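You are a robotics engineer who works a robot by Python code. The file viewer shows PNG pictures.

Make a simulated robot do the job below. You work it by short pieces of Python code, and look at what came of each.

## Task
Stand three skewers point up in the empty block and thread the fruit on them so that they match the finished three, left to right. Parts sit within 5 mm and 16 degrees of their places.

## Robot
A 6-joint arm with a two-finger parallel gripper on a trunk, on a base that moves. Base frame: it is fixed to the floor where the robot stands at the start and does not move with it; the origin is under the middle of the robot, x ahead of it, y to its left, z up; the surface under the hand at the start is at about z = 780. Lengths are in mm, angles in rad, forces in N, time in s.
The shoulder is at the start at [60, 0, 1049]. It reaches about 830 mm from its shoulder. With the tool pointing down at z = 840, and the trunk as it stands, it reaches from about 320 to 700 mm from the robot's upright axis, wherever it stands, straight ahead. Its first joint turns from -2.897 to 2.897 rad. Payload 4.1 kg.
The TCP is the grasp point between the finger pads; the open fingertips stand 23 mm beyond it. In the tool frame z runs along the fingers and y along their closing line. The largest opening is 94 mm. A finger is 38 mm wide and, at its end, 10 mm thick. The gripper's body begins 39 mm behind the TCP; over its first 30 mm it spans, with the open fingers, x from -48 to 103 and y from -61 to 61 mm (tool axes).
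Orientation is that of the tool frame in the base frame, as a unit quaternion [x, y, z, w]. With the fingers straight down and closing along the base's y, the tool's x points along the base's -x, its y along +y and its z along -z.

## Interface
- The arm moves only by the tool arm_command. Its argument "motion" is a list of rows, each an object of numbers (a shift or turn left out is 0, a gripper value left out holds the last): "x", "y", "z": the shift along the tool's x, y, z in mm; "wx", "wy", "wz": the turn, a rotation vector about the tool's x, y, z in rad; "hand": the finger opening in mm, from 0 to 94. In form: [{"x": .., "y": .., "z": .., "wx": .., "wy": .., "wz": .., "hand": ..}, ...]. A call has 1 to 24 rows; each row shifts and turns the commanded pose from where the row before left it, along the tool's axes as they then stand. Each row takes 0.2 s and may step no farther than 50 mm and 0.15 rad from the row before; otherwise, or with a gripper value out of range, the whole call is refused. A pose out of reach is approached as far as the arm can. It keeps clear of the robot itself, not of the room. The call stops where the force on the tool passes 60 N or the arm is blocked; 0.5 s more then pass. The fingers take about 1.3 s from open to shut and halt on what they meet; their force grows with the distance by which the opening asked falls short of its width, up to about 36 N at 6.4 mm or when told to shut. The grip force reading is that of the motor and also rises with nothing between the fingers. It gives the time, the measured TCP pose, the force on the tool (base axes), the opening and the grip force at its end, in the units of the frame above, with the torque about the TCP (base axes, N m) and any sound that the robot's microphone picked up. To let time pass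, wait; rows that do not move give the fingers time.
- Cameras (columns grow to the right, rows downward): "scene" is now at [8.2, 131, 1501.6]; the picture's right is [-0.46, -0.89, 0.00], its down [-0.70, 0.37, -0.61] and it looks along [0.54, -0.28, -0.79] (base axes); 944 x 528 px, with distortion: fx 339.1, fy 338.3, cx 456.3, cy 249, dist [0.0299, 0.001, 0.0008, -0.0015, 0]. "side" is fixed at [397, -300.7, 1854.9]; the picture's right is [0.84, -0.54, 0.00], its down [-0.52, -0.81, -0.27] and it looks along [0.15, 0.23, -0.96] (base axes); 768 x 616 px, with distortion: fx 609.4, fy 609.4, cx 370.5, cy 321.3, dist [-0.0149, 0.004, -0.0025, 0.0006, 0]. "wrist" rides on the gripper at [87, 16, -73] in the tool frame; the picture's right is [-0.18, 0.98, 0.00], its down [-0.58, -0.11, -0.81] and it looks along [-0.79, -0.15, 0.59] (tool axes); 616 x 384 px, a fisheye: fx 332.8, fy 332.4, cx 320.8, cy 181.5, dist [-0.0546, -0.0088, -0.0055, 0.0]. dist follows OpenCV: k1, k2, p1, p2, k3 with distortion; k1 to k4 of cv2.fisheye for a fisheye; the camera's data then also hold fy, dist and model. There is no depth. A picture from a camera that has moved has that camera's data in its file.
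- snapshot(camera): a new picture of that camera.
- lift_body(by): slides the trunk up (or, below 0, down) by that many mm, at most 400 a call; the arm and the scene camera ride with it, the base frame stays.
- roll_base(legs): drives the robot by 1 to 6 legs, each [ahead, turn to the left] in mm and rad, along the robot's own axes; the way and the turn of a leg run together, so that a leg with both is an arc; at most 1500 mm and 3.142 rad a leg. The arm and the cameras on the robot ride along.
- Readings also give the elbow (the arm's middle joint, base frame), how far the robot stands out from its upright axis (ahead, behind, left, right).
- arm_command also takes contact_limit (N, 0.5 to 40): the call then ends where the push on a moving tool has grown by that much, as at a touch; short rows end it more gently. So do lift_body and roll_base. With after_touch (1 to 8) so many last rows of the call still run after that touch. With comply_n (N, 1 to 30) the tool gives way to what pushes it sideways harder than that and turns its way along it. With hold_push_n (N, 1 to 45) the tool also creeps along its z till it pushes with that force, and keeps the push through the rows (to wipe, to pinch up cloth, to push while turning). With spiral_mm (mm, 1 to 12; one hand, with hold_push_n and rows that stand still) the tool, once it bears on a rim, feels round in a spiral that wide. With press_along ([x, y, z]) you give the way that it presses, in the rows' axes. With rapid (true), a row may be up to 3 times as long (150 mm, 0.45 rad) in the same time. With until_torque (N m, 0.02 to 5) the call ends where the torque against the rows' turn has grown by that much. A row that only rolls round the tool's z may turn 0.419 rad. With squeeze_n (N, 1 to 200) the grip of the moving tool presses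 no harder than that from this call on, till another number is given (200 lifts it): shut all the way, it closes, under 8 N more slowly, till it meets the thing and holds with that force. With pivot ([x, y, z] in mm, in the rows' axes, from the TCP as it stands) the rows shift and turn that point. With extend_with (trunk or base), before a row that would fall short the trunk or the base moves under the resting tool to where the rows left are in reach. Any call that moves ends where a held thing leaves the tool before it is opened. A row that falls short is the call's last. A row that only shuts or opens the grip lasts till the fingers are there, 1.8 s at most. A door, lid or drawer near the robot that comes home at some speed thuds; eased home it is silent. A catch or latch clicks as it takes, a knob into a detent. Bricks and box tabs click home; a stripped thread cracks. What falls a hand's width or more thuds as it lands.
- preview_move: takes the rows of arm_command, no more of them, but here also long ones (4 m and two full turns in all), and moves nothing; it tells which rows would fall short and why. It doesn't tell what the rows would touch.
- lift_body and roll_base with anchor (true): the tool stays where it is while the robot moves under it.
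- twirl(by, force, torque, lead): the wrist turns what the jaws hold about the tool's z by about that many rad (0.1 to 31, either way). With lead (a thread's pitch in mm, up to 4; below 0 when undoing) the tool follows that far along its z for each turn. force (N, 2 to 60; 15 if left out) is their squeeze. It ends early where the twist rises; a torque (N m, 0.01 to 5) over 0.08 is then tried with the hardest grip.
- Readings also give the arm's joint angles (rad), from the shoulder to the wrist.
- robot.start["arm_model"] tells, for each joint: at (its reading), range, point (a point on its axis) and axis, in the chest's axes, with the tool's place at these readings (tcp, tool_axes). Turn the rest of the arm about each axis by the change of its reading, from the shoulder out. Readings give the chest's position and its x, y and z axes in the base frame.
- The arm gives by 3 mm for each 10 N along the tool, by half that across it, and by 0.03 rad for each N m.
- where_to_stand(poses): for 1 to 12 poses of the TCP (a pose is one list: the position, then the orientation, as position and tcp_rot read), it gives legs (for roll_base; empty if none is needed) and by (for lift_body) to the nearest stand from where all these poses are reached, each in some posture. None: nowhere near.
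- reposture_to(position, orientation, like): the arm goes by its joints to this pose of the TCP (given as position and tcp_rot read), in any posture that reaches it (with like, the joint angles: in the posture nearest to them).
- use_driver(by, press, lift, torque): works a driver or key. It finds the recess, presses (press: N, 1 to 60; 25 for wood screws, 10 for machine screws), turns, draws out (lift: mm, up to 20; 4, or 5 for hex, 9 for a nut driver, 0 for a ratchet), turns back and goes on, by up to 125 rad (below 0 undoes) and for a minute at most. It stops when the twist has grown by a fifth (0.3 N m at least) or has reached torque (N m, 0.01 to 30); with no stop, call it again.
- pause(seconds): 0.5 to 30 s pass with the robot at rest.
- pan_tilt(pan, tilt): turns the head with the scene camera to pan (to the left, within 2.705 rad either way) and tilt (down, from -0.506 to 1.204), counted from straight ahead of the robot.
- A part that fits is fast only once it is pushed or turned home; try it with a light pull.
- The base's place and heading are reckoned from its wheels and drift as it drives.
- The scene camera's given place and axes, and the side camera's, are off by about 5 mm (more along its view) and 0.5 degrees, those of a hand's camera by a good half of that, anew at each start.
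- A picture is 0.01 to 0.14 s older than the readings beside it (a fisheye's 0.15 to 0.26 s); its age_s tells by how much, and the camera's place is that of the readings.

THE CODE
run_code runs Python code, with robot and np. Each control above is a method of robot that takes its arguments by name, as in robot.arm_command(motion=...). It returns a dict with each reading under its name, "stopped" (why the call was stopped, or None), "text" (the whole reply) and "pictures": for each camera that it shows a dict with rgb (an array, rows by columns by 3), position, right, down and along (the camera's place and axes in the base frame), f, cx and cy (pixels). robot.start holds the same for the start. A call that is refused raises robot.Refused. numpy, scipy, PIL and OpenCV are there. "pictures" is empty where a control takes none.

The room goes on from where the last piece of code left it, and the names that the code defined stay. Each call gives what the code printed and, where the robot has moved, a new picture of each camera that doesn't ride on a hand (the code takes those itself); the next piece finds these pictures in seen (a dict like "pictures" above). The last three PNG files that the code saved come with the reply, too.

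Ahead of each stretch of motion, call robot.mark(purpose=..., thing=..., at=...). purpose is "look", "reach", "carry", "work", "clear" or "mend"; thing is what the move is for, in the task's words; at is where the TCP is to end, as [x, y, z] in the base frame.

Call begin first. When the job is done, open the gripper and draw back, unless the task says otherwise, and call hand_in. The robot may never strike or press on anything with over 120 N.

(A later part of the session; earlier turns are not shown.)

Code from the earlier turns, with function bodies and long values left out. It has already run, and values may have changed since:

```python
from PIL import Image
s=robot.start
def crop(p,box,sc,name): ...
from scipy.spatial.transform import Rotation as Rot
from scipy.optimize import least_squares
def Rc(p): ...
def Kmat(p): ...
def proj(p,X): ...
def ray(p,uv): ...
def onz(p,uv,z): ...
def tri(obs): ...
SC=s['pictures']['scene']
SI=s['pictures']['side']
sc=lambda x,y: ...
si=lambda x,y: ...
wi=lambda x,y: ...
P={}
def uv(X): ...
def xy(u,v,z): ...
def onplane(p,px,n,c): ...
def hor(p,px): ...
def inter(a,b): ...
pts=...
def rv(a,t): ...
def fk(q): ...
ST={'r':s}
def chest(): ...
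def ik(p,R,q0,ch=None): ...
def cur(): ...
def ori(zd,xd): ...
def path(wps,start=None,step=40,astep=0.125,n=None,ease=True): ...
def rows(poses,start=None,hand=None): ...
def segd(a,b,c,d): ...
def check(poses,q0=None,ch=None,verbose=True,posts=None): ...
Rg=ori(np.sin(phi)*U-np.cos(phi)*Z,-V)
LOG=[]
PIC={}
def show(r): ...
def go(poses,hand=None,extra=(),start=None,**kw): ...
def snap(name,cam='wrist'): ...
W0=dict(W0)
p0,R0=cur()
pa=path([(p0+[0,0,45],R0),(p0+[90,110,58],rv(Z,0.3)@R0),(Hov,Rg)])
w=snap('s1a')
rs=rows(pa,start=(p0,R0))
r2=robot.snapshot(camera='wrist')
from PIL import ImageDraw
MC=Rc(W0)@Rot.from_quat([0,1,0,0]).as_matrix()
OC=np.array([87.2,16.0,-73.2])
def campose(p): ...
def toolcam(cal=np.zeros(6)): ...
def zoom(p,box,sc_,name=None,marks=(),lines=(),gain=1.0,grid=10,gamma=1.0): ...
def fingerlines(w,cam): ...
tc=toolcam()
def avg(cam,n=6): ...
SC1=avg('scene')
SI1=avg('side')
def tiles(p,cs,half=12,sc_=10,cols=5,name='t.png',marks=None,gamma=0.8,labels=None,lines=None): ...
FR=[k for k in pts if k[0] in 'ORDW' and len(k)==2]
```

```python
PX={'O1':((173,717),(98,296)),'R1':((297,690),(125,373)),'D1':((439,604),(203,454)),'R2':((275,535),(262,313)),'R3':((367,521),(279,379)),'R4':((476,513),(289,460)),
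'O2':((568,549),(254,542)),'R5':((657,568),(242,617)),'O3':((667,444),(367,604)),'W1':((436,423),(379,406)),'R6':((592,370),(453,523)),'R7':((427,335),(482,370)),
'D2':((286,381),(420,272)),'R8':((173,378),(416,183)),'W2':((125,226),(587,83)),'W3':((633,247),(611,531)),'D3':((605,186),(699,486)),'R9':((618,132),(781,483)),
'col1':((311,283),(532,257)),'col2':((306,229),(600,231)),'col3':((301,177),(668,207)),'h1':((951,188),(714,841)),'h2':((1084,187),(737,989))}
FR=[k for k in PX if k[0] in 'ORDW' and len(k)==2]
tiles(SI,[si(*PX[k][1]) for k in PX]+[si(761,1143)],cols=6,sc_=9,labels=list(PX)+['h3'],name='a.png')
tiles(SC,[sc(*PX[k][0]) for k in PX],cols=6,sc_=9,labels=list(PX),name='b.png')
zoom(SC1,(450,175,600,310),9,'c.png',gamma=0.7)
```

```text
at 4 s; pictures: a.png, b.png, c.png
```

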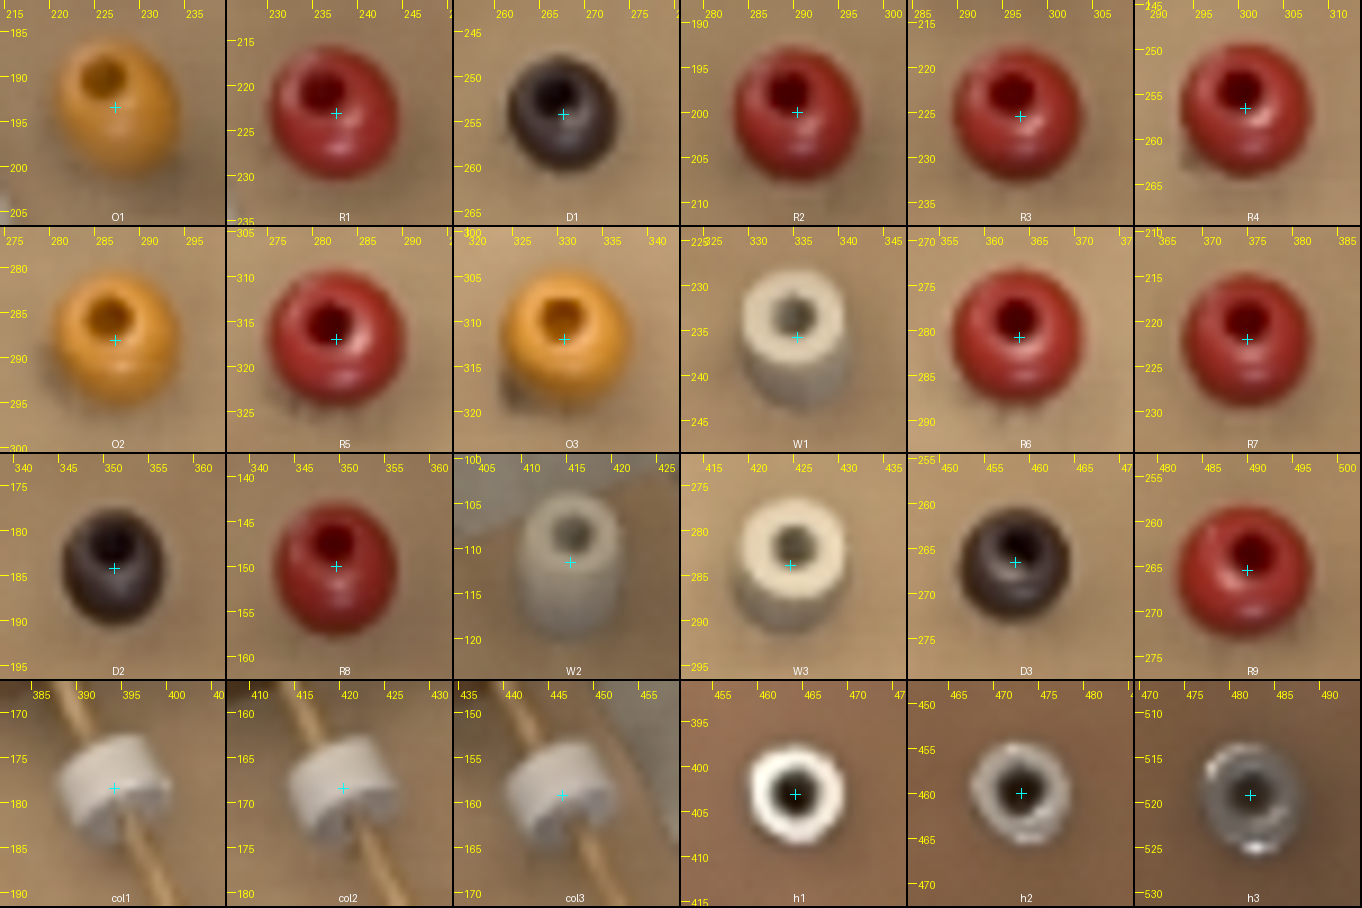

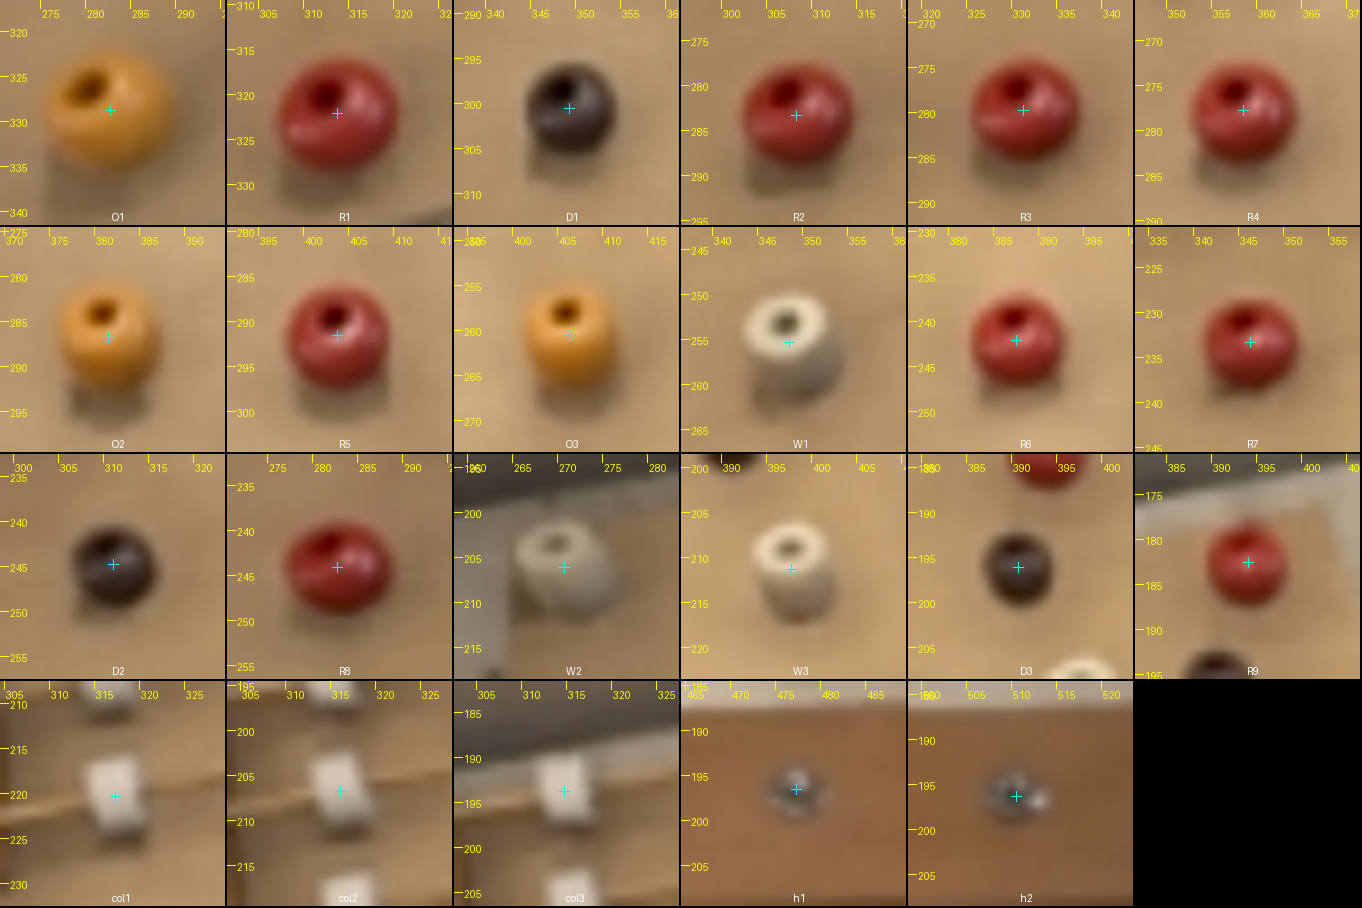

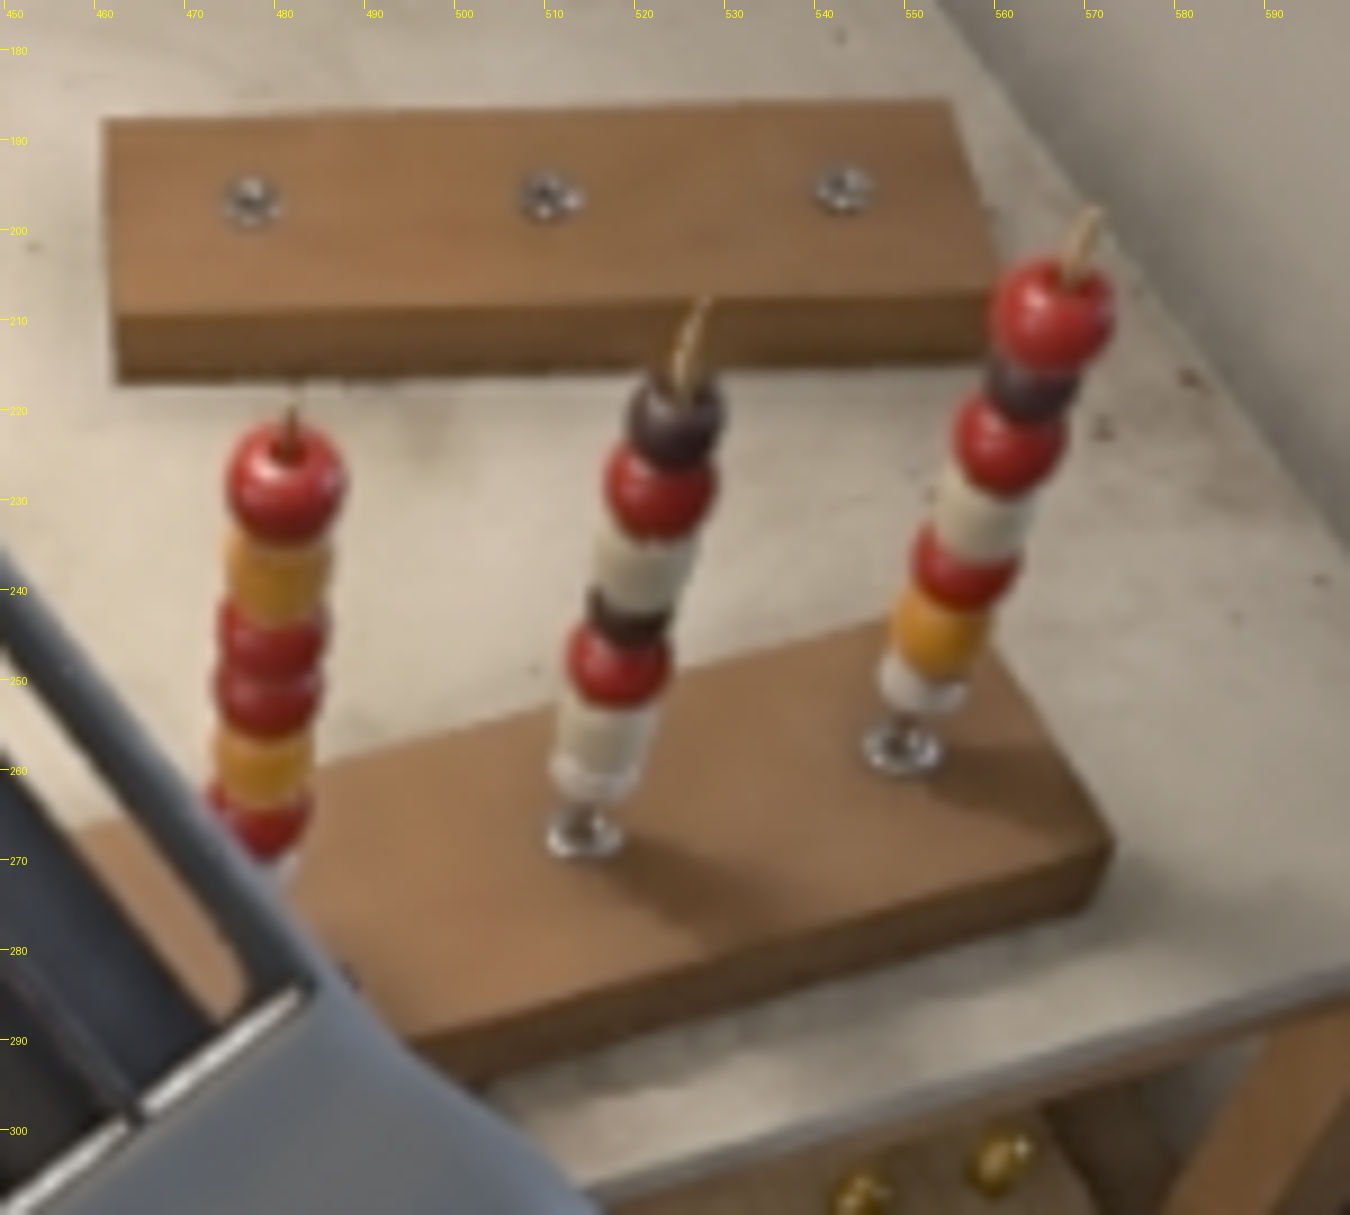

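```python
w=PIC['s1a']
cs=[(329.5,92),(257,90),(200.5,90.5),(342.5,154.5),(281,148),(574,38),(434,6),(588,168),(585,158)]
cs0=[(362,169.5),(297.5,158),(229.5,146.5),(239.5,173),(446,173),(579.5,174.5),(402.5,153.5),(378,189),(204.5,99.5),(398.5,137),(474,13),(528.5,3.5),(571,52),(586,75),(591.5,99.5),(535,133)]
tiles([w]*len(cs),cs,half=22,sc_=6,cols=5,name='a.png',gamma=0.7)
tiles([PIC['w0']]*len(cs0),cs0,half=14,sc_=9,cols=5,name='b.png',gamma=0.7)
cs1=[(434.3,381.6),(485.5,375.5),(514.5,545.5),(458,551),(319,377.5),(379.8,536),(328,556),(270.7,396.5),(288.4,391.5),(313.6,456),(338.8,523.5),(207.5,180.5),(279.3,370.8),(514.6,277),(427,101.5),(382,151),(408.3,142),(433.3,132),(429.5,253.3),(455.8,241.3),(483.3,232.5)]
tiles(SI1,cs1,half=10,sc_=9,cols=7,name='c.png',gamma=0.7)
```

```text
at 4 s; pictures: a.png, b.png, c.png
```

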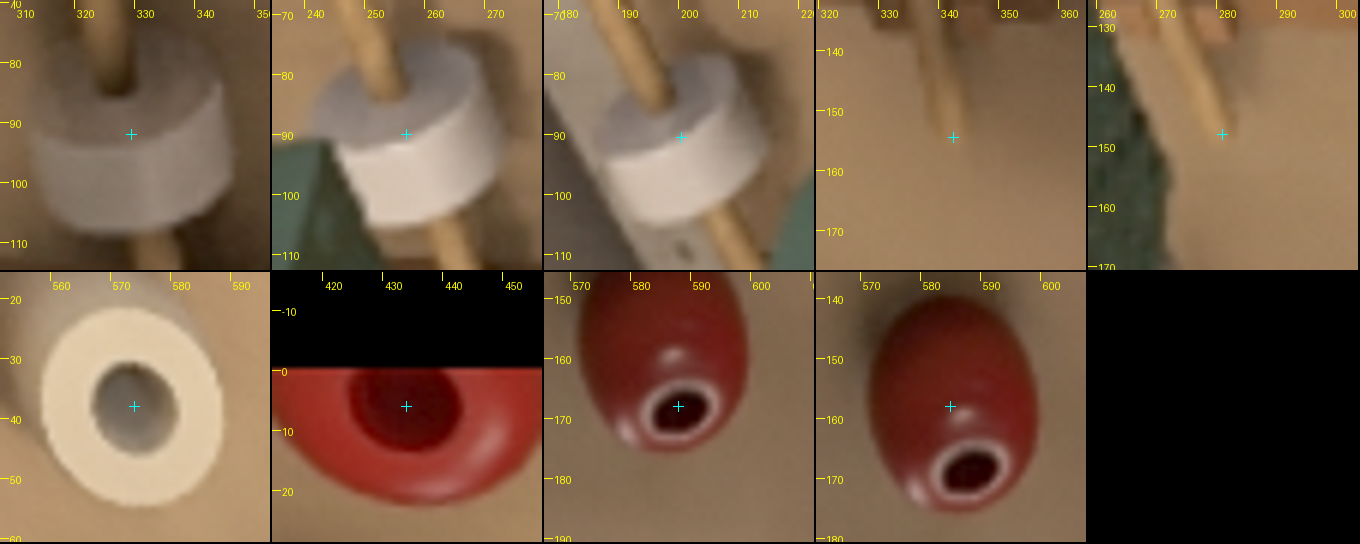

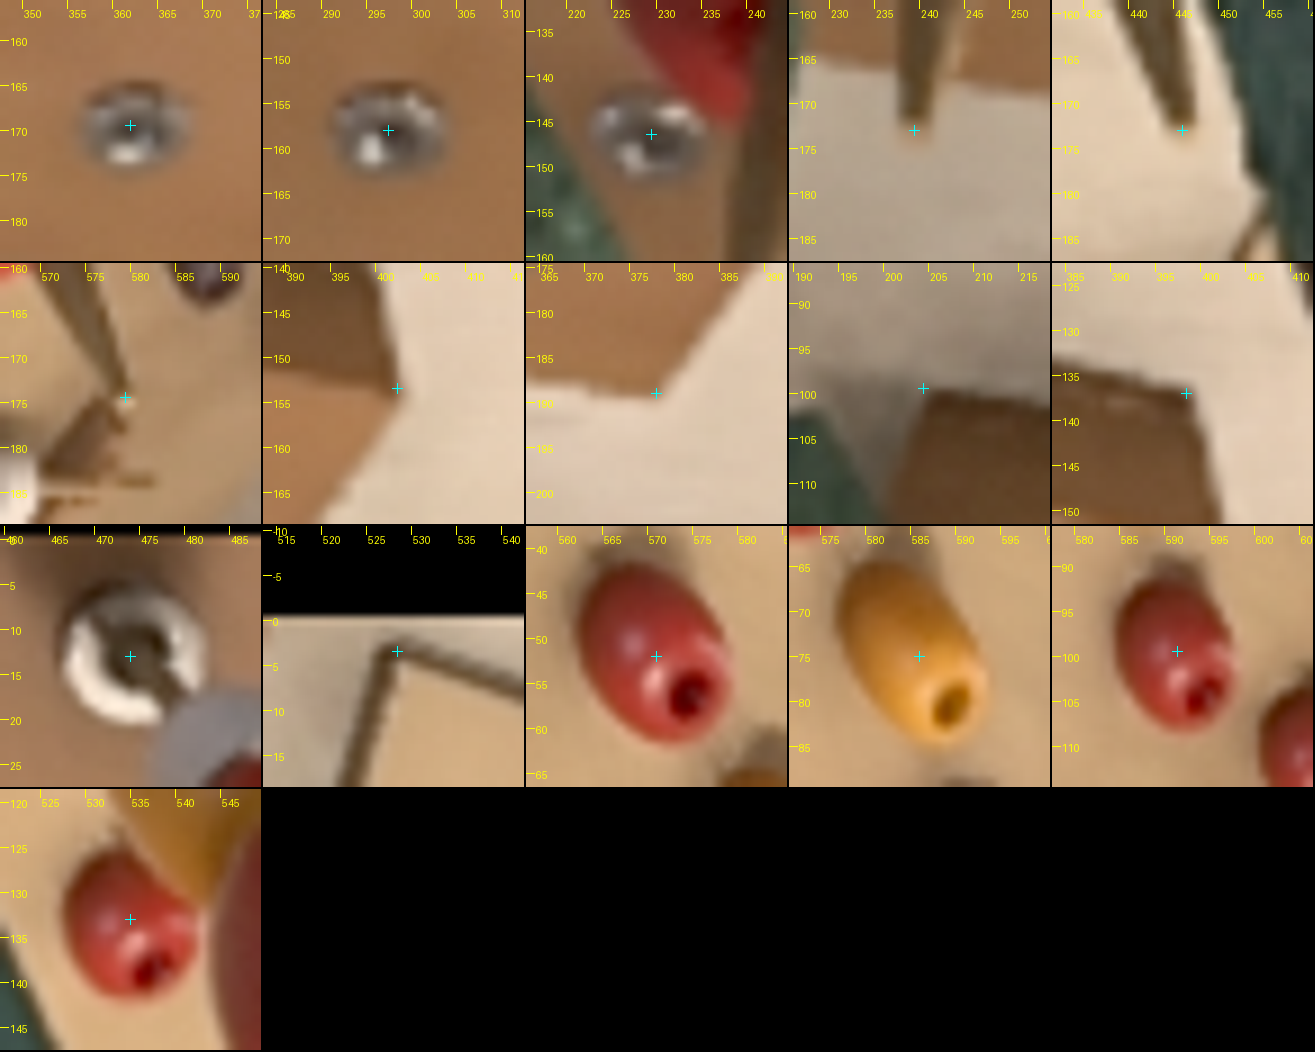

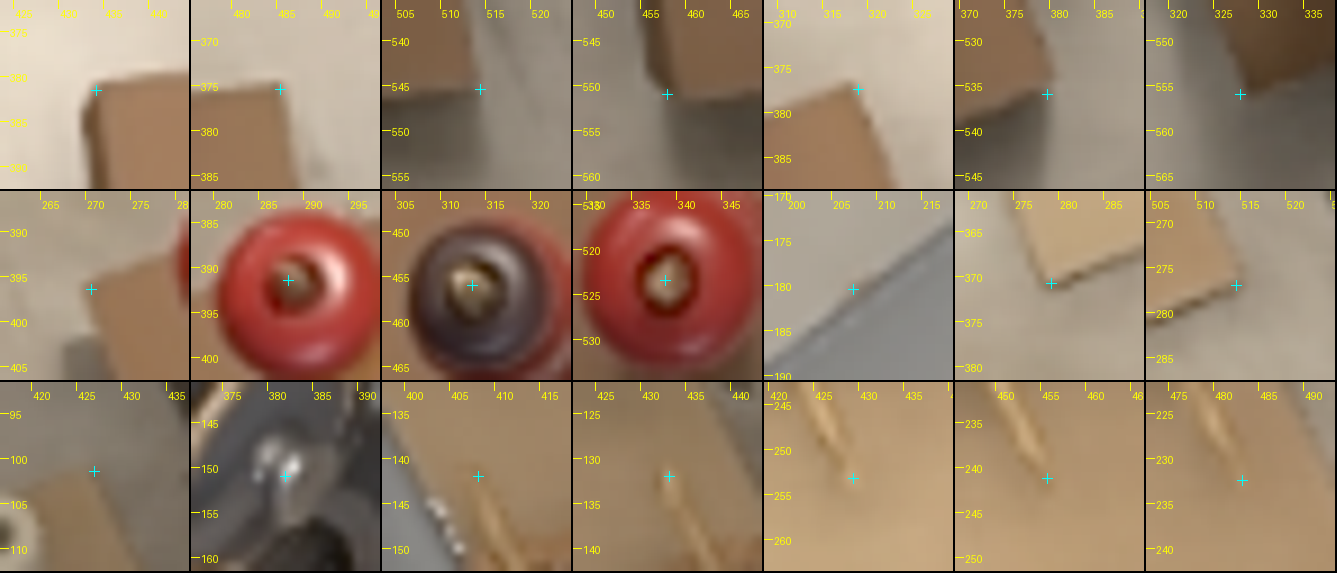

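```python
for k in ('R2','R3','R7','D2','W1'): print(k,proj(PIC['s1a'],P[k]))
for k in ('R5','O2','R4','R6'): print(k,proj(PIC['w0'],P[k]))
OBS=[]  # (cam,point,px,sigma)
for k in PX:
    if k[0]=='W': continue
    OBS+= [('side',k,si(*PX[k][1]),0.3),('scene',k,sc(*PX[k][0]),0.35)]
OBS+=[('side','W1t',(335.0,233.3),.25),('scene','W1t',(348.2,253.2),.3),('side','W2t',(415.5,108.4),.3),('scene','W2t',(269.9,203.4),.35),('side','W3t',(425.0,282.0),.25),('scene','W3t',(397.7,209.0),.3)]
OBS+=[('side','h3',(482.4,519.4),.3),('scene','h3',(543.3,195.5),.35)]
OBS+=[('w0','h1',(362.3,169.6),.4),('w0','h2',(297.6,158.1),.4),('w0','h3',(229.5,146.6),.4)]
OBS+=[('w0','t3',(239.5,173.5),.5),('w0','t2',(446.2,173.2),.5),('w0','t1',(579.5,174.8),.6),('scene','t3',(571.2,197.9),.5),('scene','t2',(527.8,208),.5),('scene','t1',(482.1,219.5),.7),('side','t3',(338.3,523.9),.7),('side','t2',(312.9,455.3),.7),('side','t1',(287.9,390.6),.7)]
OBS+=[('w0','bNL',(403.2,154.2),.5),('w0','bFL',(378.3,189.5),.5),('w0','bNRb',(204.7,99.6),.6),('w0','bNLb',(398.8,136.8),.6),
('side','bNL',(434.3,380.6),.4),('side','bFL',(485.9,374.9),.4),('side','bFR',(514.1,545.7),.4),('side','bNR',(458.5,551.5),.4),('side','bNLb',(432.6,383.6),.6),
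('scene','bFL',(460.8,187.6),.4),('scene','bFR',(554.8,185.5),.4),('scene','bNL',(462.2,209.5),.5),('scene','bNLb',(462.4,217.3),.4)]
OBS+=[('w0','R5',(570.7,51.8),.5),('w0','O2',(585.2,74.7),.5),('w0','R4',(591.3,99.9),.5),('w0','R6',(535,133.6),.5)]
OBS+=[('s1a','col1',(329.4,92),.5),('s1a','col2',(256.8,90),.5),('s1a','col3',(200.7,90.7),.5),('s1a','W1t',(573.8,38.2),.4),('s1a','R2',(585.4,157.5),.5),('s1a','b1',(342.5,154.8),.7),('s1a','b2',(281,148.3),.7),('side','b1',(382,150.7),.8),('side','b2',(408.2,141.6),.6),('scene','b2',sc(211,247),.7),('scene','b1',sc(219,303),.9)]
OBS+=[('side','p1',(429.6,253.6),.5),('scene','p1',sc(557,231),.7),('side','p2',(455.8,241.3),.6),('scene','p2',sc(538,181),.7)]
CAMS={'side':SI,'scene':SC}
# finger tip corners seen in the wrist picture: (px, sign, opening, x)
FO=[((387.5,69.5),1,50.1,19),((244.0,91.0),-1,50.1,19),((272.5,156),-1,50.1,-19),((448,64.5),1,93.8,19),((193,102),-1,93.8,19),((227.5,162),-1,93.8,-19)]
def adj(p,c):
    q=dict(p);M=Rot.from_rotvec(c[3:]).as_matrix()@Rc(p);q['position']=p['position']+c[:3];q['right'],q['down'],q['along']=M;return q
def wcam(p,cal,d=np.zeros(3)):
    t=toolcam(cal);q=dict(p);q['position']=p['tcp']+d+p['R']@t['position']
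    for a in ('right','down','along'): q[a]=p['R']@t[a]
    return q
def BA(OBS,groups,verbose=True,extra=None):
    names=sorted({o[1] for o in OBS});wn=sorted({o[0] for o in OBS if o[0] not in CAMS});cn=list(CAMS)
    X0=[]
    for n in names:
        ob=[((CAMS.get(c) or PIC[c]),px) for c,k,px,sg in OBS if k==n]
        X0.append(tri(ob)[0] if len(ob)>1 else onz(ob[0][0],ob[0][1],P.get(n,[0,0,812])[2]))
    nc=6*len(cn)+7
    def unpack(x):
        cams={c:adj(CAMS[c],x[6*i:6*i+6]) for i,c in enumerate(cn)};cal=x[nc-7:nc-1]
        for i,c in enumerate(wn): cams[c]=wcam(PIC[c],cal,x[nc+3*i:nc+3*i+3])
        Xs=dict(zip(names,x[nc+3*len(wn):].reshape(-1,3)));return cams,cal,Xs
    by={c:[o for o in OBS if o[0]==c] for c in cn+wn}
    def res(x):
        cams,cal,Xs=unpack(x);r=[]
        for c,os in by.items():
            if os: r.append(((np.atleast_2d(proj(cams[c],[Xs[o[1]] for o in os]))-np.array([o[2] for o in os]))/np.array([o[3] for o in os])[:,None]).ravel())
        for i in range(len(cn)): r.append(x[6*i:6*i+6]/np.array([4,4,5,.006,.006,.006]))
        r.append(cal/np.array([2,2,2.5,.004,.004,.004]));r.append(x[nc:nc+3*len(wn)]/0.3)
        t=toolcam(cal)
        r.append(((proj(t,[(xx,sg*(w_+x[nc-1])/2,23) for px,sg,w_,xx in FO])-np.array([f[0] for f in FO]))/np.array([0.8,2.0])).ravel());r.append([x[nc-1]/3])
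        for g in groups:
            z=np.array([Xs[k][2] for k in g if k in Xs]);r.append((z-z.mean())/0.15)
        if extra: r.append(extra(Xs,cams,cal))
        return np.concatenate(r)
    x0=np.r_[np.zeros(nc+3*len(wn)),np.ravel(X0)]
    sol=least_squares(res,x0,loss='soft_l1',f_scale=2,x_scale='jac',max_nfev=40);cams,cal,Xs=unpack(sol.x)
    C=np.linalg.pinv(sol.jac.T@sol.jac);sd=np.sqrt(np.diag(C))
    if verbose:
        for i,c in enumerate(cn): print(c,sol.x[6*i:6*i+3],np.degrees(sol.x[6*i+3:6*i+6]))
        print('cal',cal[:3],np.degrees(cal[3:]),'sd',sd[nc-7:nc-4],np.degrees(sd[nc-4:nc-1]),'gap',sol.x[nc-1],'rms',np.sqrt(np.mean(sol.fun**2)))
        for i,c in enumerate(wn): print(c,sol.x[nc+3*i:nc+3*i+3],end='; ')
        print()
        for o in OBS:
            e=proj(cams[o[0]],Xs[o[1]])-o[2]
            if np.abs(e).max()>2.5*o[3]: print('big',o[:2],e)
        for i,n in enumerate(names): print(n,Xs[n].round(1),uv(Xs[n]).round(1)[:2],sd[nc+3*len(wn)+3*i:][:3].round(1))
    return cams,cal,Xs
GR=[[k for k in FR if k[0]==c] for c in 'ROD']+[['W1t','W2t','W3t'],['h1','h2','h3'],['bNL','bFL','bFR','bNR'],['bNLb','bNRb'],['col1','col2','col3','b1','b2','p1','p2']]
cams,cal,Xs=BA(OBS,GR)
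```

```text
R2 [579.825 158.253]
R3 [608.716 111.686]
R7 [432.448   6.799]
D2 [445.907 123.681]
W1 [562.541  35.745]
R5 [569.475  51.276]
O2 [584.199  73.77 ]
R4 [590.576  99.036]
R6 [534.419 132.974]
side [-1.805  1.763 -2.628] [-0.133 -0.212 -0.214]
scene [ 2.317 -3.36  -4.398] [-0.082 -0.241 -0.618]
cal [-1.776 -1.045  1.844] [ 0.122  0.041 -0.259] sd [0.705 0.342 0.907] [0.125 0.102 0.104] gap 1.740223116989019 rms 0.49033750432525636
s1a [-0.038  0.142  0.006]; w0 [ 0.035 -0.134  0.018]; 
D1 [471.7 165.8 796.3] [434.  248.3] [0.7 0.9 1.6]
D2 [679.8 203.7 796.3] [631.8 323. ] [1.  1.1 1.6]
D3 [755.5 -47.1 796.3] [751.6  90.1] [1.3 0.9 1.6]
O1 [469.2 312.7 801.6] [405.  392.3] [0.8 1.1 1.5]
O2 [467.9  87.  801.6] [444.6 170. ] [0.8 0.8 1.5]
O3 [510.6   5.4 801.7] [501.2  97.5] [0.9 0.7 1.5]
R1 [455.8 250.8 797.3] [403.1 328.9] [0.7 1.  1.3]
R2 [563.7 237.5 797.3] [511.6 335.3] [0.6 0.9 1.3]
R3 [547.3 186.3 797.3] [504.7 282. ] [0.8 0.9 1.3]
R4 [521.1 127.9 797.3] [489.5 219.8] [0.7 0.8 1.3]
R5 [433.2  45.7 797.3] [417.8 123.1] [0.7 0.7 1.3]
R6 [593.4  24.5 797.3] [579.3 131.2] [0.9 0.8 1.3]
R7 [674.8 111.7 797.3] [643.5 231.7] [0.9 0.9 1.3]
R8 [716.7 267.5 797.3] [656.6 392.5] [0.9 1.2 1.3]
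R9 [805.5 -77.2 797.3] [806.2  69.4] [1.4 1.  1.3]
W1t [596.6 127.6 810. ] [563.8 233.2] [0.6 0.7 1.2]
W2t [872.  268.3 810. ] [809.2 421.3] [1.1 1.4 1.2]
W3t [682.7 -41.6 810. ] [679.   82.4] [1.1 0.8 1.2]
b1 [766.2 230.8 802.2] [711.9 365.4] [1.  1.5 1.4]
b2 [820.5 220.6 802.2] [767.2 365.1] [1.3 1.4 1.4]
bFL [ 675.1 -240.1  810.8] [ 707.3 -114.3] [1.6 0.8 1.6]
bFR [ 549.3 -492.6  810.8] [ 629.2 -385.3] [1.8 1.3 1.6]
bNL [ 594.2 -200.1  810.8] [620.6 -89.6] [1.4 0.7 1.6]
bNLb [ 594.5 -200.9  777.3] [621.  -90.2] [1.7 0.9 2.1]
bNR [ 468.5 -451.2  810.8] [ 542.2 -359.2] [1.6 1.2 1.6]
bNRb [ 469.4 -451.9  777.3] [ 543.2 -359.7] [2.  1.7 2.1]
col1 [754.  166.7 802.2] [711.5 300.1] [0.9 1.1 1.4]
col2 [808.6 156.6 802.2] [767.1 300. ] [1.1 1.1 1.4]
col3 [862.4 146.1 802.2] [821.8 299.4] [1.3 1.2 1.4]
h1 [ 614.3 -260.6  814.6] [ 651.2 -145.4] [1.5 0.7 1.5]
h2 [ 571.5 -346.1  814.5] [ 624.6 -237.3] [1.5 0.8 1.5]
h3 [ 529.2 -431.3  814.5] [ 598.4 -328.7] [1.6 1.  1.5]
p1 [723.2   1.6 802.2] [711.1 132.1] [1.4 1.2 1.4]
p2 [778.1  -4.5 802.2] [766.2 136. ] [1.6 1.3 1.4]
t1 [ 376.5 -121.4 1020.6] [392.2 -51.4] [1.  0.8 1.1]
t2 [ 359.5 -214.5 1020.1] [ 392.3 -146.1] [1.2 0.5 1.2]
t3 [ 341.8 -307.8 1020. ] [ 391.8 -241. ] [1.3 0.7 1.3]
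at 4 s; pictures: none, as the robot has not moved
```

```python
def cur():
    return ST['pose'][0].copy(),ST['pose'][1].copy()
def snap(name,cam='wrist',n=1):
    p=avg(cam,n) if n>1 else dict(robot.snapshot(camera=cam)['pictures'][cam])
    if cam=='wrist':
        p['tcp'],p['R']=campose(p);p['w']=ST['r']['grip_width'];p['tcp_read']=np.array(ST['r']['position']);ST['pose']=(p['tcp'],p['R'])
    PIC[name]=p;return p
def go(poses,hand=None,extra=(),start=None,name='last',**kw):
    rs=rows(poses,start=start,hand=hand)+list(extra)
    r=robot.arm_command(motion=rs,**kw);ST['r']=r;LOG.append({k:v for k,v in r.items() if k!='pictures'});show(r)
    snap(name);p,R=cur();print('   cam pose',p.round(1),'read-cam',(np.array(r['position'])-p).round(1),'fk-cam',(chest()[1]@fk(r['joint angles'])[0]+chest()[0]-p).round(1))
    if poses: print('   err',(p-poses[-1][0]).round(2),np.degrees(Rot.from_matrix(R@poses[-1][1].T).as_rotvec()).round(2))
    return r
def show(r):
    print('t',r['t'],'stop',r['stopped'],'F',r['force'],'M',r['moment'],'w',r['grip_width'],'gf',r['grasp_force'],'q',r['joint angles'])
    for k in r:
        if k not in ('t','stopped','position','force','moment','grip_width','grasp_force','joint angles','text','pictures','tcp_rot','elbow','trunk travel left (down, up)','robot x, y, heading','stands out','chest position','chest axes','head pan, tilt',"joints allow a turn about the tool's z of"): print('  ',k,r[k])
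ST['pose']=(PIC['s1a']['tcp'],PIC['s1a']['R'])
S1=xy(711.4,252,802.2)
G=S1-15*Rg[:,2]
pa=path([(G-24*Rg[:,2],Rg)],step=25)
check(pa,verbose=False)
r=go(pa,hand={0:19},name='s1b')
w=wcam(PIC['s1b'],cal)
zoom(w,(160,0,480,230),4,'a.png',lines=[proj(w,np.linspace(Xs['b1'],Xs['p1'],40)),proj(w,np.linspace(Xs['b2'],Xs['p2'],40))],marks=proj(w,[Xs['col1'],Xs['col2'],Xs['col3']]),gamma=0.6,grid=20)
```

```text
n 5 max e 0.0 min lim 0.62 max dq 0.08 link 199 hand 281 q end [-0.21  1.29  0.    0.66 -0.14  0.92 -1.11]
t 5.8 stop None F [-0.2, 0.4, 0.7] M [-0.04, -0.01, 0.01] w 19.4 gf 0.1 q [-0.208, 1.309, 0.0, 0.621, -0.138, 0.942, -1.117]
   cam pose [735.8 120.3 839.9] read-cam [-0.1  1.7  1. ] fk-cam [0.3 2.9 1.4]
   err [ 1.79 -1.15  0.4 ] [-0.11  0.15 -0.08]
at 6 s; pictures: scene, side, a.png
```

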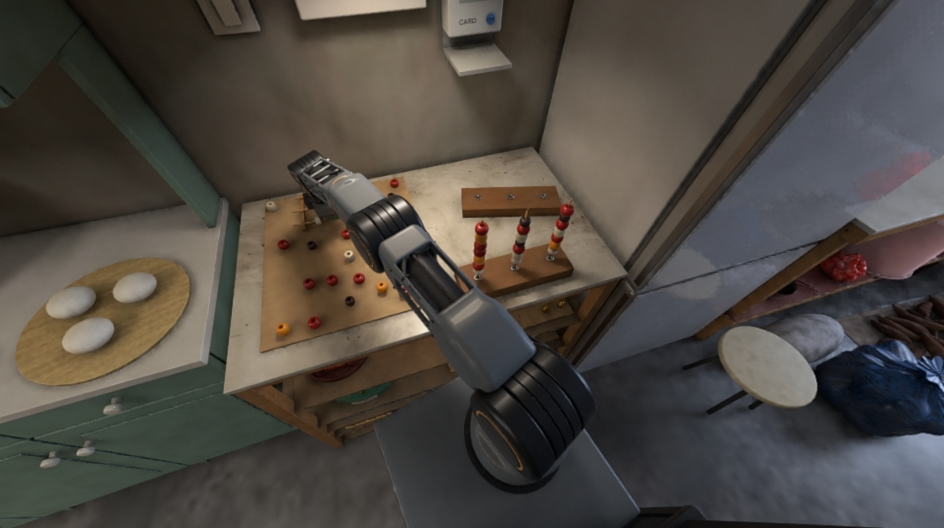

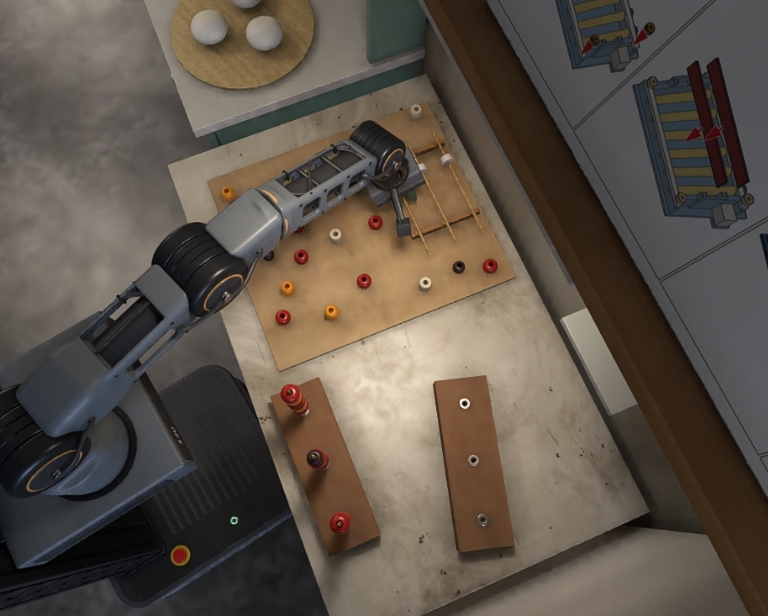

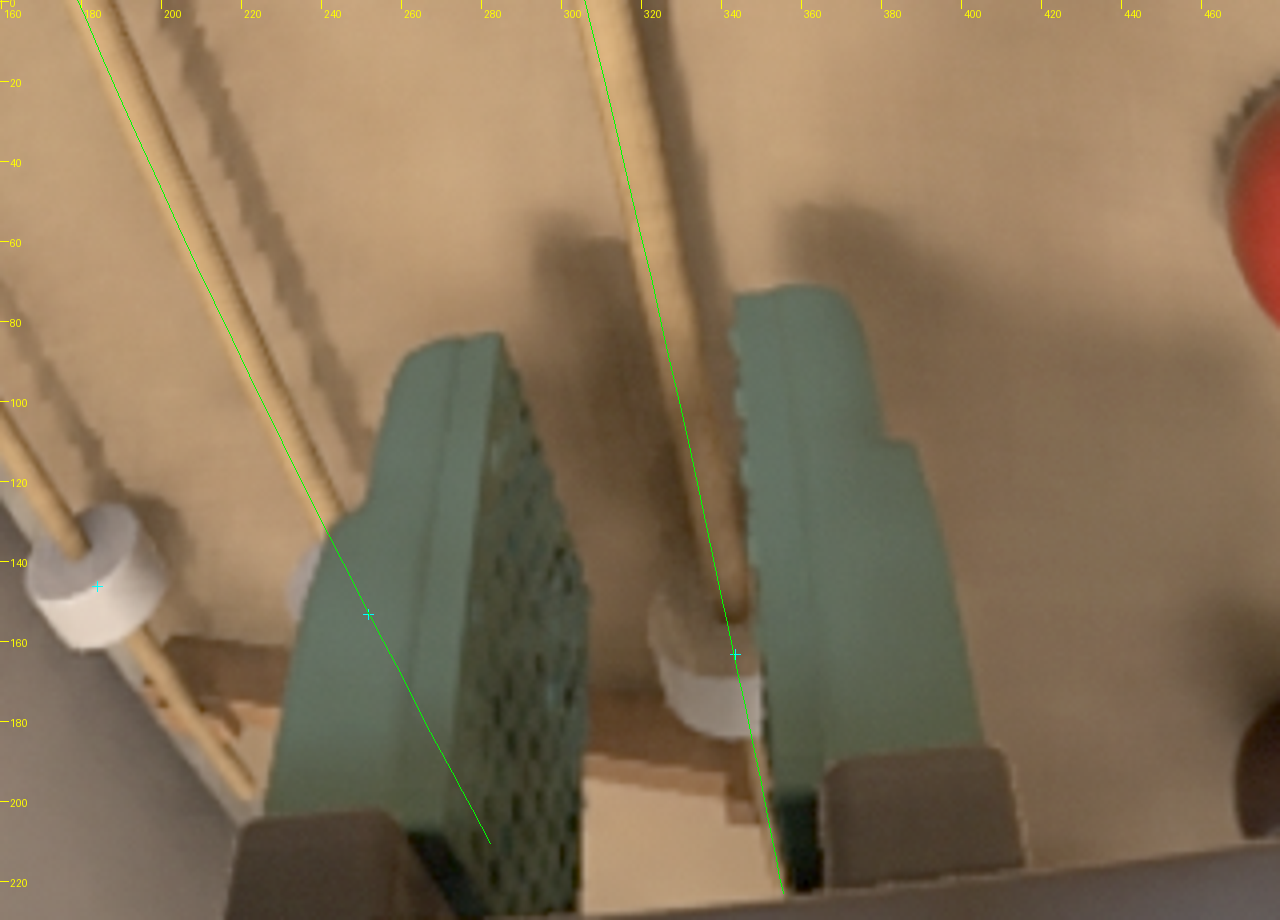

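```python
from scipy.ndimage import map_coordinates, gaussian_filter, gaussian_filter1d
def samp(img,px):
    px=np.asarray(px);return np.stack([map_coordinates(img[...,c],[px[...,1],px[...,0]],order=1,mode='nearest') for c in range(3)],-1)
def rodfit(cam,a,b,n=12,rad=2.4,search=8,wtol=0.25):
    """centre pixels of a rod near the segment a-b"""
    img=np.sqrt(cam['rgb'].astype(float));out=[]
    a=np.array(a,float);b=np.array(b,float);e=(b-a)/np.linalg.norm(b-a)
    for X in np.linspace(a,b,n):
        c=proj(cam,X);t=proj(cam,X+e)-c;t/=np.linalg.norm(t);nn=np.array([-t[1],t[0]])
        if not(3<c[0]<img.shape[1]-3 and 3<c[1]<img.shape[0]-3): continue
        s_=np.cross(e,X-cam['position']);s_/=np.linalg.norm(s_);hw=abs((proj(cam,X+rad*s_)-c)@nn)
        o=np.arange(-search-hw*1.6,search+hw*1.6,0.1)
        pr=np.mean([samp(img,c+k*t+o[:,None]*nn) for k in np.linspace(-2.5,2.5,6)],0)
        g=np.linalg.norm(gaussian_filter1d(pr,7,axis=0,order=1),axis=1);best=None
        for h in hw*np.linspace(1-wtol,1+wtol,11):
            oo=o[np.abs(o)<=search];sc_=np.sqrt(np.interp(oo-h,o,g)*np.interp(oo+h,o,g));i=sc_.argmax()
            if best is None or sc_[i]>best[0]: best=(sc_[i],oo[i],h)
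        out.append((c+best[1]*nn,best[1],rad*best[2]/hw,best[0]))
    return out
lerp=lambda a,b,t:a+(b-a)*t
LN={}
for nm in ('s1a','s1b'):
    w=wcam(PIC[nm],cal)
    for k,(t0,t1) in ((1,(0.33,0.62) if nm=='s1a' else (0.4,0.62)),(2,(0.36,0.62))):
        o=rodfit(w,lerp(Xs['b%d'%k],Xs['p%d'%k],t0),lerp(Xs['b%d'%k],Xs['p%d'%k],t1),n=10,search=6);LN[nm,k]=o
        print(nm,k,np.round([a[1] for a in o],1),np.round([a[2] for a in o],1))
w=wcam(PIC['s1b'],cal)
zoom(w,(160,0,400,200),5,'a.png',marks=[a[0] for k in (1,2) for a in LN['s1b',k]]+[(183.6,143.6)],gamma=0.7,grid=20)
zoom(w,(400,0,616,230),4,'b.png',marks=proj(w,[Xs['R7'],Xs['D2'],Xs['W1t']]),gamma=0.7,grid=20)
```

```text
s1a 1 [-0.8 -0.1 -0.4 -0.3 -0.4 -0.2  6.   0. ] [1.8 2.  2.3 2.2 2.  2.  2.  1.8]
s1a 2 [-0.5 -0.5 -0.5 -0.7  4.2  3.8 -0.8 -0.8 -0.8] [1.8 1.8 1.8 1.8 1.8 1.8 1.8 1.8 1.8]
s1b 1 [4.3 4.4 5.9 1.4 2.  2.4 2.2 3.3 3.6 3.7] [3.  3.  3.  2.  2.2 2.3 2.2 2.  2.  2. ]
s1b 2 [3.3 2.6 2.5 2.9 2.6 2.7 2.8 3.1 3.1 3.1] [2.  2.3 2.4 2.3 2.3 2.4 2.4 2.3 2.4 2.3]
at 6 s; pictures: a.png, b.png
```

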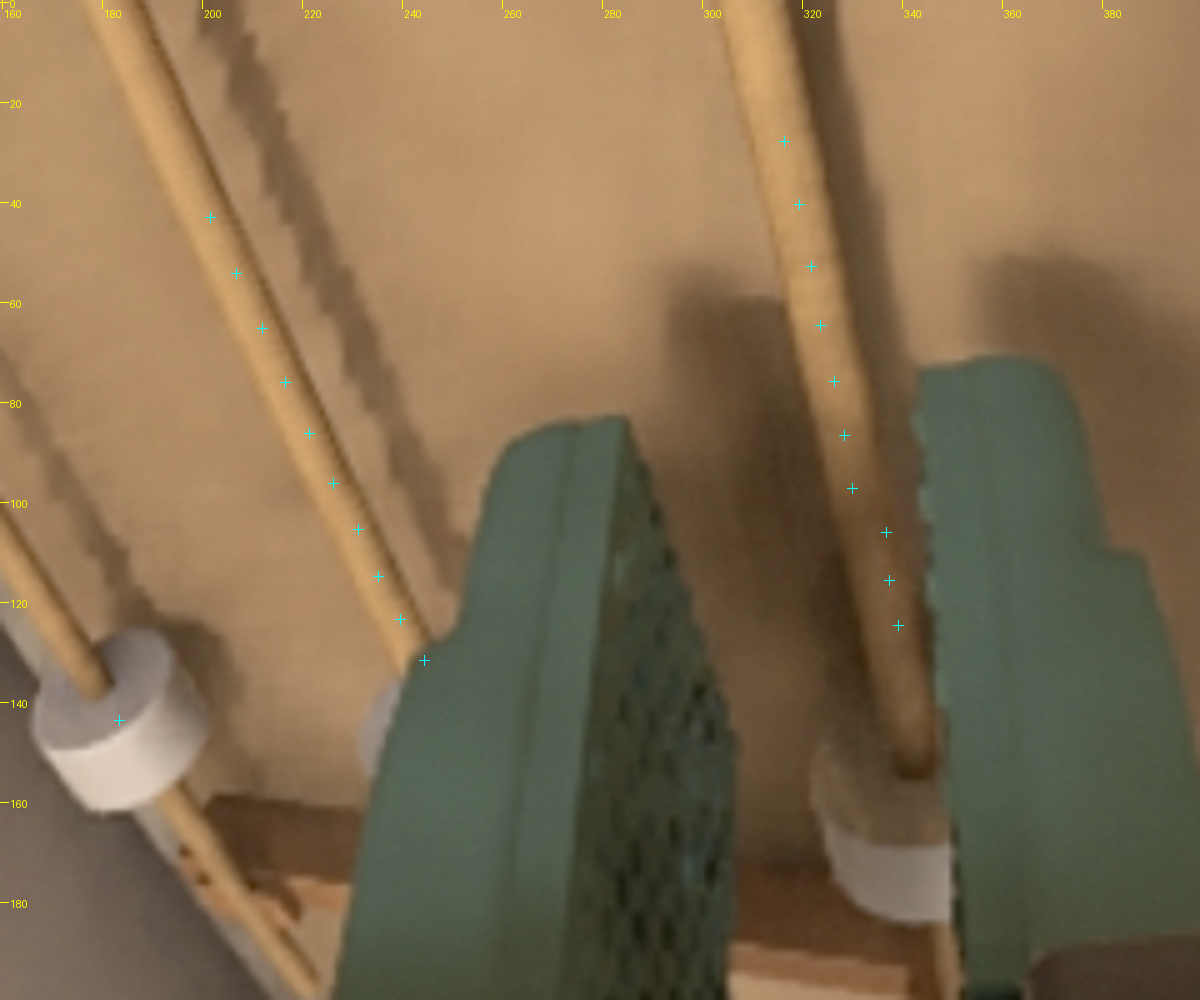

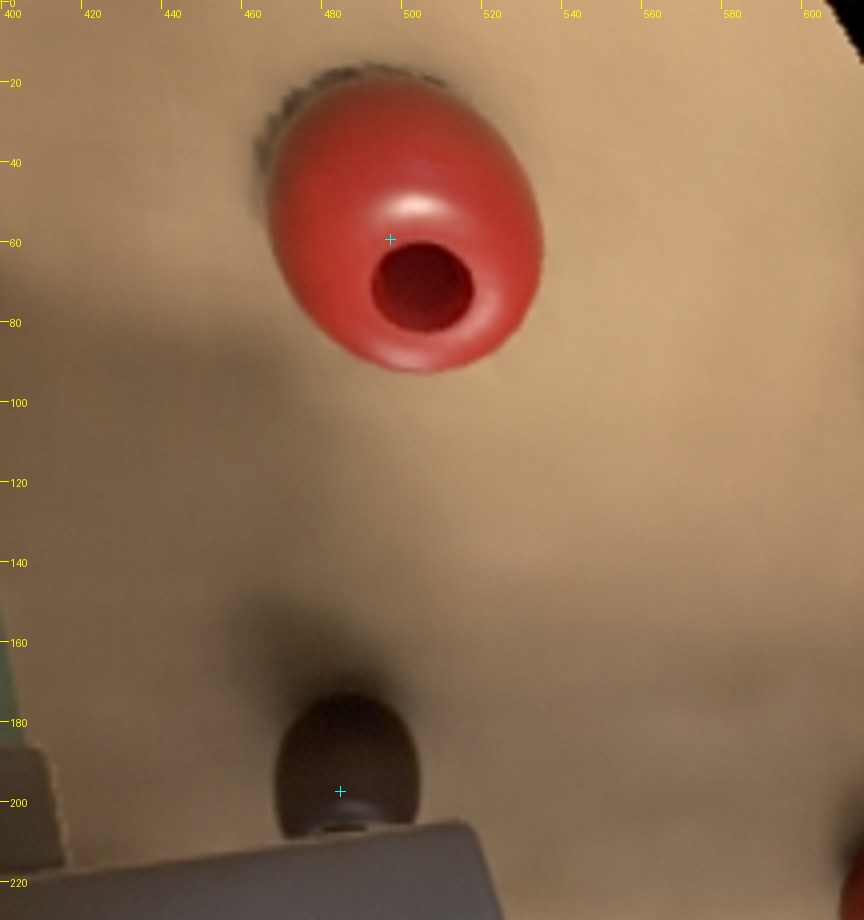

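```python
import inspect
def BA(OBS,groups,verbose=True,extra=None,sp=0.8,show_=None):
    names=sorted({o[1] for o in OBS});wn=sorted({o[0] for o in OBS if o[0] not in CAMS});cn=list(CAMS)
    X0=[]
    for n in names:
        ob=[((CAMS.get(c) or PIC[c]),px) for c,k,px,sg in OBS if k==n]
        X0.append(Xs[n] if n in Xs else tri(ob)[0] if len(ob)>1 else onz(ob[0][0],ob[0][1],P.get(n,[0,0,812])[2]))
    nc=6*len(cn)+7
    def unpack(x):
        cams={c:adj(CAMS[c],x[6*i:6*i+6]) for i,c in enumerate(cn)};cal=x[nc-7:nc-1]
        for i,c in enumerate(wn):
            d=x[nc+6*i:nc+6*i+6];q=dict(PIC[c]);q['tcp']=q['tcp']+d[:3];q['R']=Rot.from_rotvec(d[3:]).as_matrix()@q['R'];cams[c]=wcam(q,cal)
        return cams,cal,dict(zip(names,x[nc+6*len(wn):].reshape(-1,3)))
    by={c:[o for o in OBS if o[0]==c] for c in cn+wn}
    def res(x):
        cams,cal,X=unpack(x);r=[]
        for c,os in by.items():
            if os: r.append(((np.atleast_2d(proj(cams[c],[X[o[1]] for o in os]))-np.array([o[2] for o in os]))/np.array([o[3] for o in os])[:,None]).ravel())
        for i in range(len(cn)): r.append(x[6*i:6*i+6]/np.array([4,4,5,.006,.006,.006]))
        r.append(cal/np.array([2,2,2.5,.004,.004,.004]));r.append(x[nc:nc+6*len(wn)]/np.tile([sp]*3+[.0012]*3,len(wn)))
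        t=toolcam(cal)
        r.append(((proj(t,[(xx,sg*(w_+x[nc-1])/2,23) for px,sg,w_,xx in FO])-np.array([f[0] for f in FO]))/np.array([0.8,2.0])).ravel());r.append([x[nc-1]/3])
        for g in groups:
            z=np.array([X[k][2] for k in g if k in X]);r.append((z-z.mean())/0.15)
        for k in X:
            if k[-1]=='t' and k[:-1] in X: r.append((X[k]-X[k[:-1]])[:2]/0.2)
        if extra: r.append(extra(X,cams,cal))
        return np.concatenate(r)
    x0=np.r_[np.zeros(nc+6*len(wn)),np.ravel(X0)]
    sol=least_squares(res,x0,loss='soft_l1',f_scale=2,x_scale='jac',max_nfev=25);cams,cal,X=unpack(sol.x)
    C=np.linalg.pinv(sol.jac.T@sol.jac);sd=np.sqrt(np.diag(C))
    if verbose:
        for i,c in enumerate(cn): print(c,sol.x[6*i:6*i+3],np.degrees(sol.x[6*i+3:6*i+6]))
        print('cal',cal[:3],np.degrees(cal[3:]),'sd',sd[nc-7:nc-4],np.degrees(sd[nc-4:nc-1]),'gap',sol.x[nc-1],'rms',np.sqrt(np.mean(sol.fun**2)))
        for i,c in enumerate(wn): print(c,sol.x[nc+6*i:nc+6*i+3].round(1),end='; ')
        print()
        for o in OBS:
            e=proj(cams[o[0]],X[o[1]])-o[2]
            if np.abs(e).max()>2.5*o[3]: print('big',o[:2],e)
        for i,n in enumerate(names):
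            if show_ is None or n in show_: print(n,X[n].round(1),uv(X[n]).round(1)[:2],sd[nc+6*len(wn)+3*i:][:3].round(1))
    return cams,cal,X
OBS+=[('s1b','col3',(183.6,143.6),.7),('s1b','R7',(500.8,56.2),.8),('s1b','R7t',(505.3,71.2),.5),('s1a','R7t',(434,4.5),.8),('side','R7t',(375.0,219.7),.3),('s1b','D2',(486.3,195.5),1.5)]
FO+=[((342.8,73.3),1,19.4,19),((284.5,82.6),-1,19.4,19)]
LO=[('s1b',1,LN['s1b',1][i][0]) for i in (7,9)]+[('s1b',1,(341.8,150))]+[('s1b',2,LN['s1b',2][i][0]) for i in (2,5,9)]+[('s1a',1,LN['s1a',1][i][0]) for i in (2,5)]+[('s1a',2,LN['s1a',2][i][0]) for i in (2,7)]
def extra(X,cams,cal):
    r=[]
    for c,k,px in LO:
        a,b=X['b%d'%k],X['p%d'%k];cp=cams[c]['position'];n=np.cross(a-cp,b-cp);n/=np.linalg.norm(n);r.append(333*ray(cams[c],px)@n/0.6)
    for k in (1,2):
        a,b,c=X['b%d'%k],X['p%d'%k],X['col%d'%k];e=(b-a)/np.linalg.norm(b-a);r+=list(np.cross(c-a,e)/0.15)
    return np.array(r)
cams,cal,Xs=BA(OBS,GR,extra=extra,show_=['b1','p1','col1','col2','col3','R7','R7t','h3','W1t'])
c=cams['s1b']
for k in ('b1','col1','p1'): print(k,c['R'].T@(Xs[k]-c['tcp']))
```

```text
side [-1.146  0.755 -3.634] [-0.14  -0.143 -0.191]
scene [ 2.499 -3.892 -4.156] [-0.037 -0.252 -0.556]
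cal [-2.031 -1.257  2.126] [ 0.067 -0.055 -0.209] sd [0.567 0.305 0.714] [0.127 0.113 0.117] gap 1.3617306187411797 rms 0.4843606982936775
s1a [-0.6  0.1 -0.4]; s1b [0.5 0.8 0.4]; w0 [ 0.1 -0.9  0.1]; 
R7 [673.7 111.3 797. ] [642.6 231.1] [0.8 0.8 1.1]
R7t [673.6 111.2 807.1] [642.5 231. ] [0.7 0.9 1.2]
W1t [596.1 127.4 809.6] [563.3 233. ] [0.7 0.8 1.2]
b1 [765.7 230.8 801.5] [711.4 365.2] [1.1 1.4 1.2]
col1 [753.6 166.7 801.4] [711.1 300. ] [0.9 1.  1.2]
col2 [807.9 156.5 801.4] [766.4 299.8] [1.1 1.1 1.2]
col3 [861.8 145.9 801.4] [821.3 299.1] [1.3 1.1 1.2]
h3 [ 529.  -431.3  814.8] [ 598.1 -328.7] [1.5 1.2 1.5]
p1 [722.7   1.5 801.4] [710.5 131.9] [1.  1.2 1.2]
b1 [-113.189    2.516   39.581]
col1 [-48.013   2.82   39.676]
p1 [120.105   3.389  39.913]
at 6 s; pictures: none, as the robot has not moved
```

```python
p,R=cur()
pa=[(p+R@[0,2.6,8],R),(p+R@[0,3.0,17],R),(p+R@[0,3.0,23.7],R)]
r=go(pa,contact_limit=4,name='s1c')
if r['stopped'] is None:
    r=go([],extra=[{'hand':0}],name='s1d')
for nm,f in (('s1c','a.png'),('s1d','b.png')):
    if nm in PIC:
        w=wcam(PIC[nm],cal);t=toolcam(cal)
        zoom(w,(160,0,480,230),4,f,lines=[proj(t,np.linspace((-100,0,16),(60,0,16),40))],marks=proj(w,[Xs['col1'],Xs['col3']]),gamma=0.6,grid=20)
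```

```text
t 7.1 stop None F [0.0, 0.8, 0.9] M [-0.01, 0.01, 0.01] w 19.4 gf 0.2 q [-0.206, 1.382, 0.0, 0.55, -0.138, 0.941, -1.119]
   cam pose [737.6 121.2 814.3] read-cam [0.3 0.2 3.5] fk-cam [1.  1.1 3.4]
   err [-2.15  1.68 -2.01] [ 0.08 -0.04  0.12]
t 7.9 stop None F [-0.9, 0.0, 0.0] M [0.06, 0.0, 0.03] w 3.4 gf 35.6 q [-0.204, 1.391, 0.0, 0.534, -0.136, 0.948, -1.121]
   mean force [-0.19, -0.17, 0.17]
   cam pose [739.5 119.5 816.3] read-cam [0.3 1.6 0.6] fk-cam [-0.1  1.9  0.9]
at 8 s; pictures: scene, side, a.png, b.png
```

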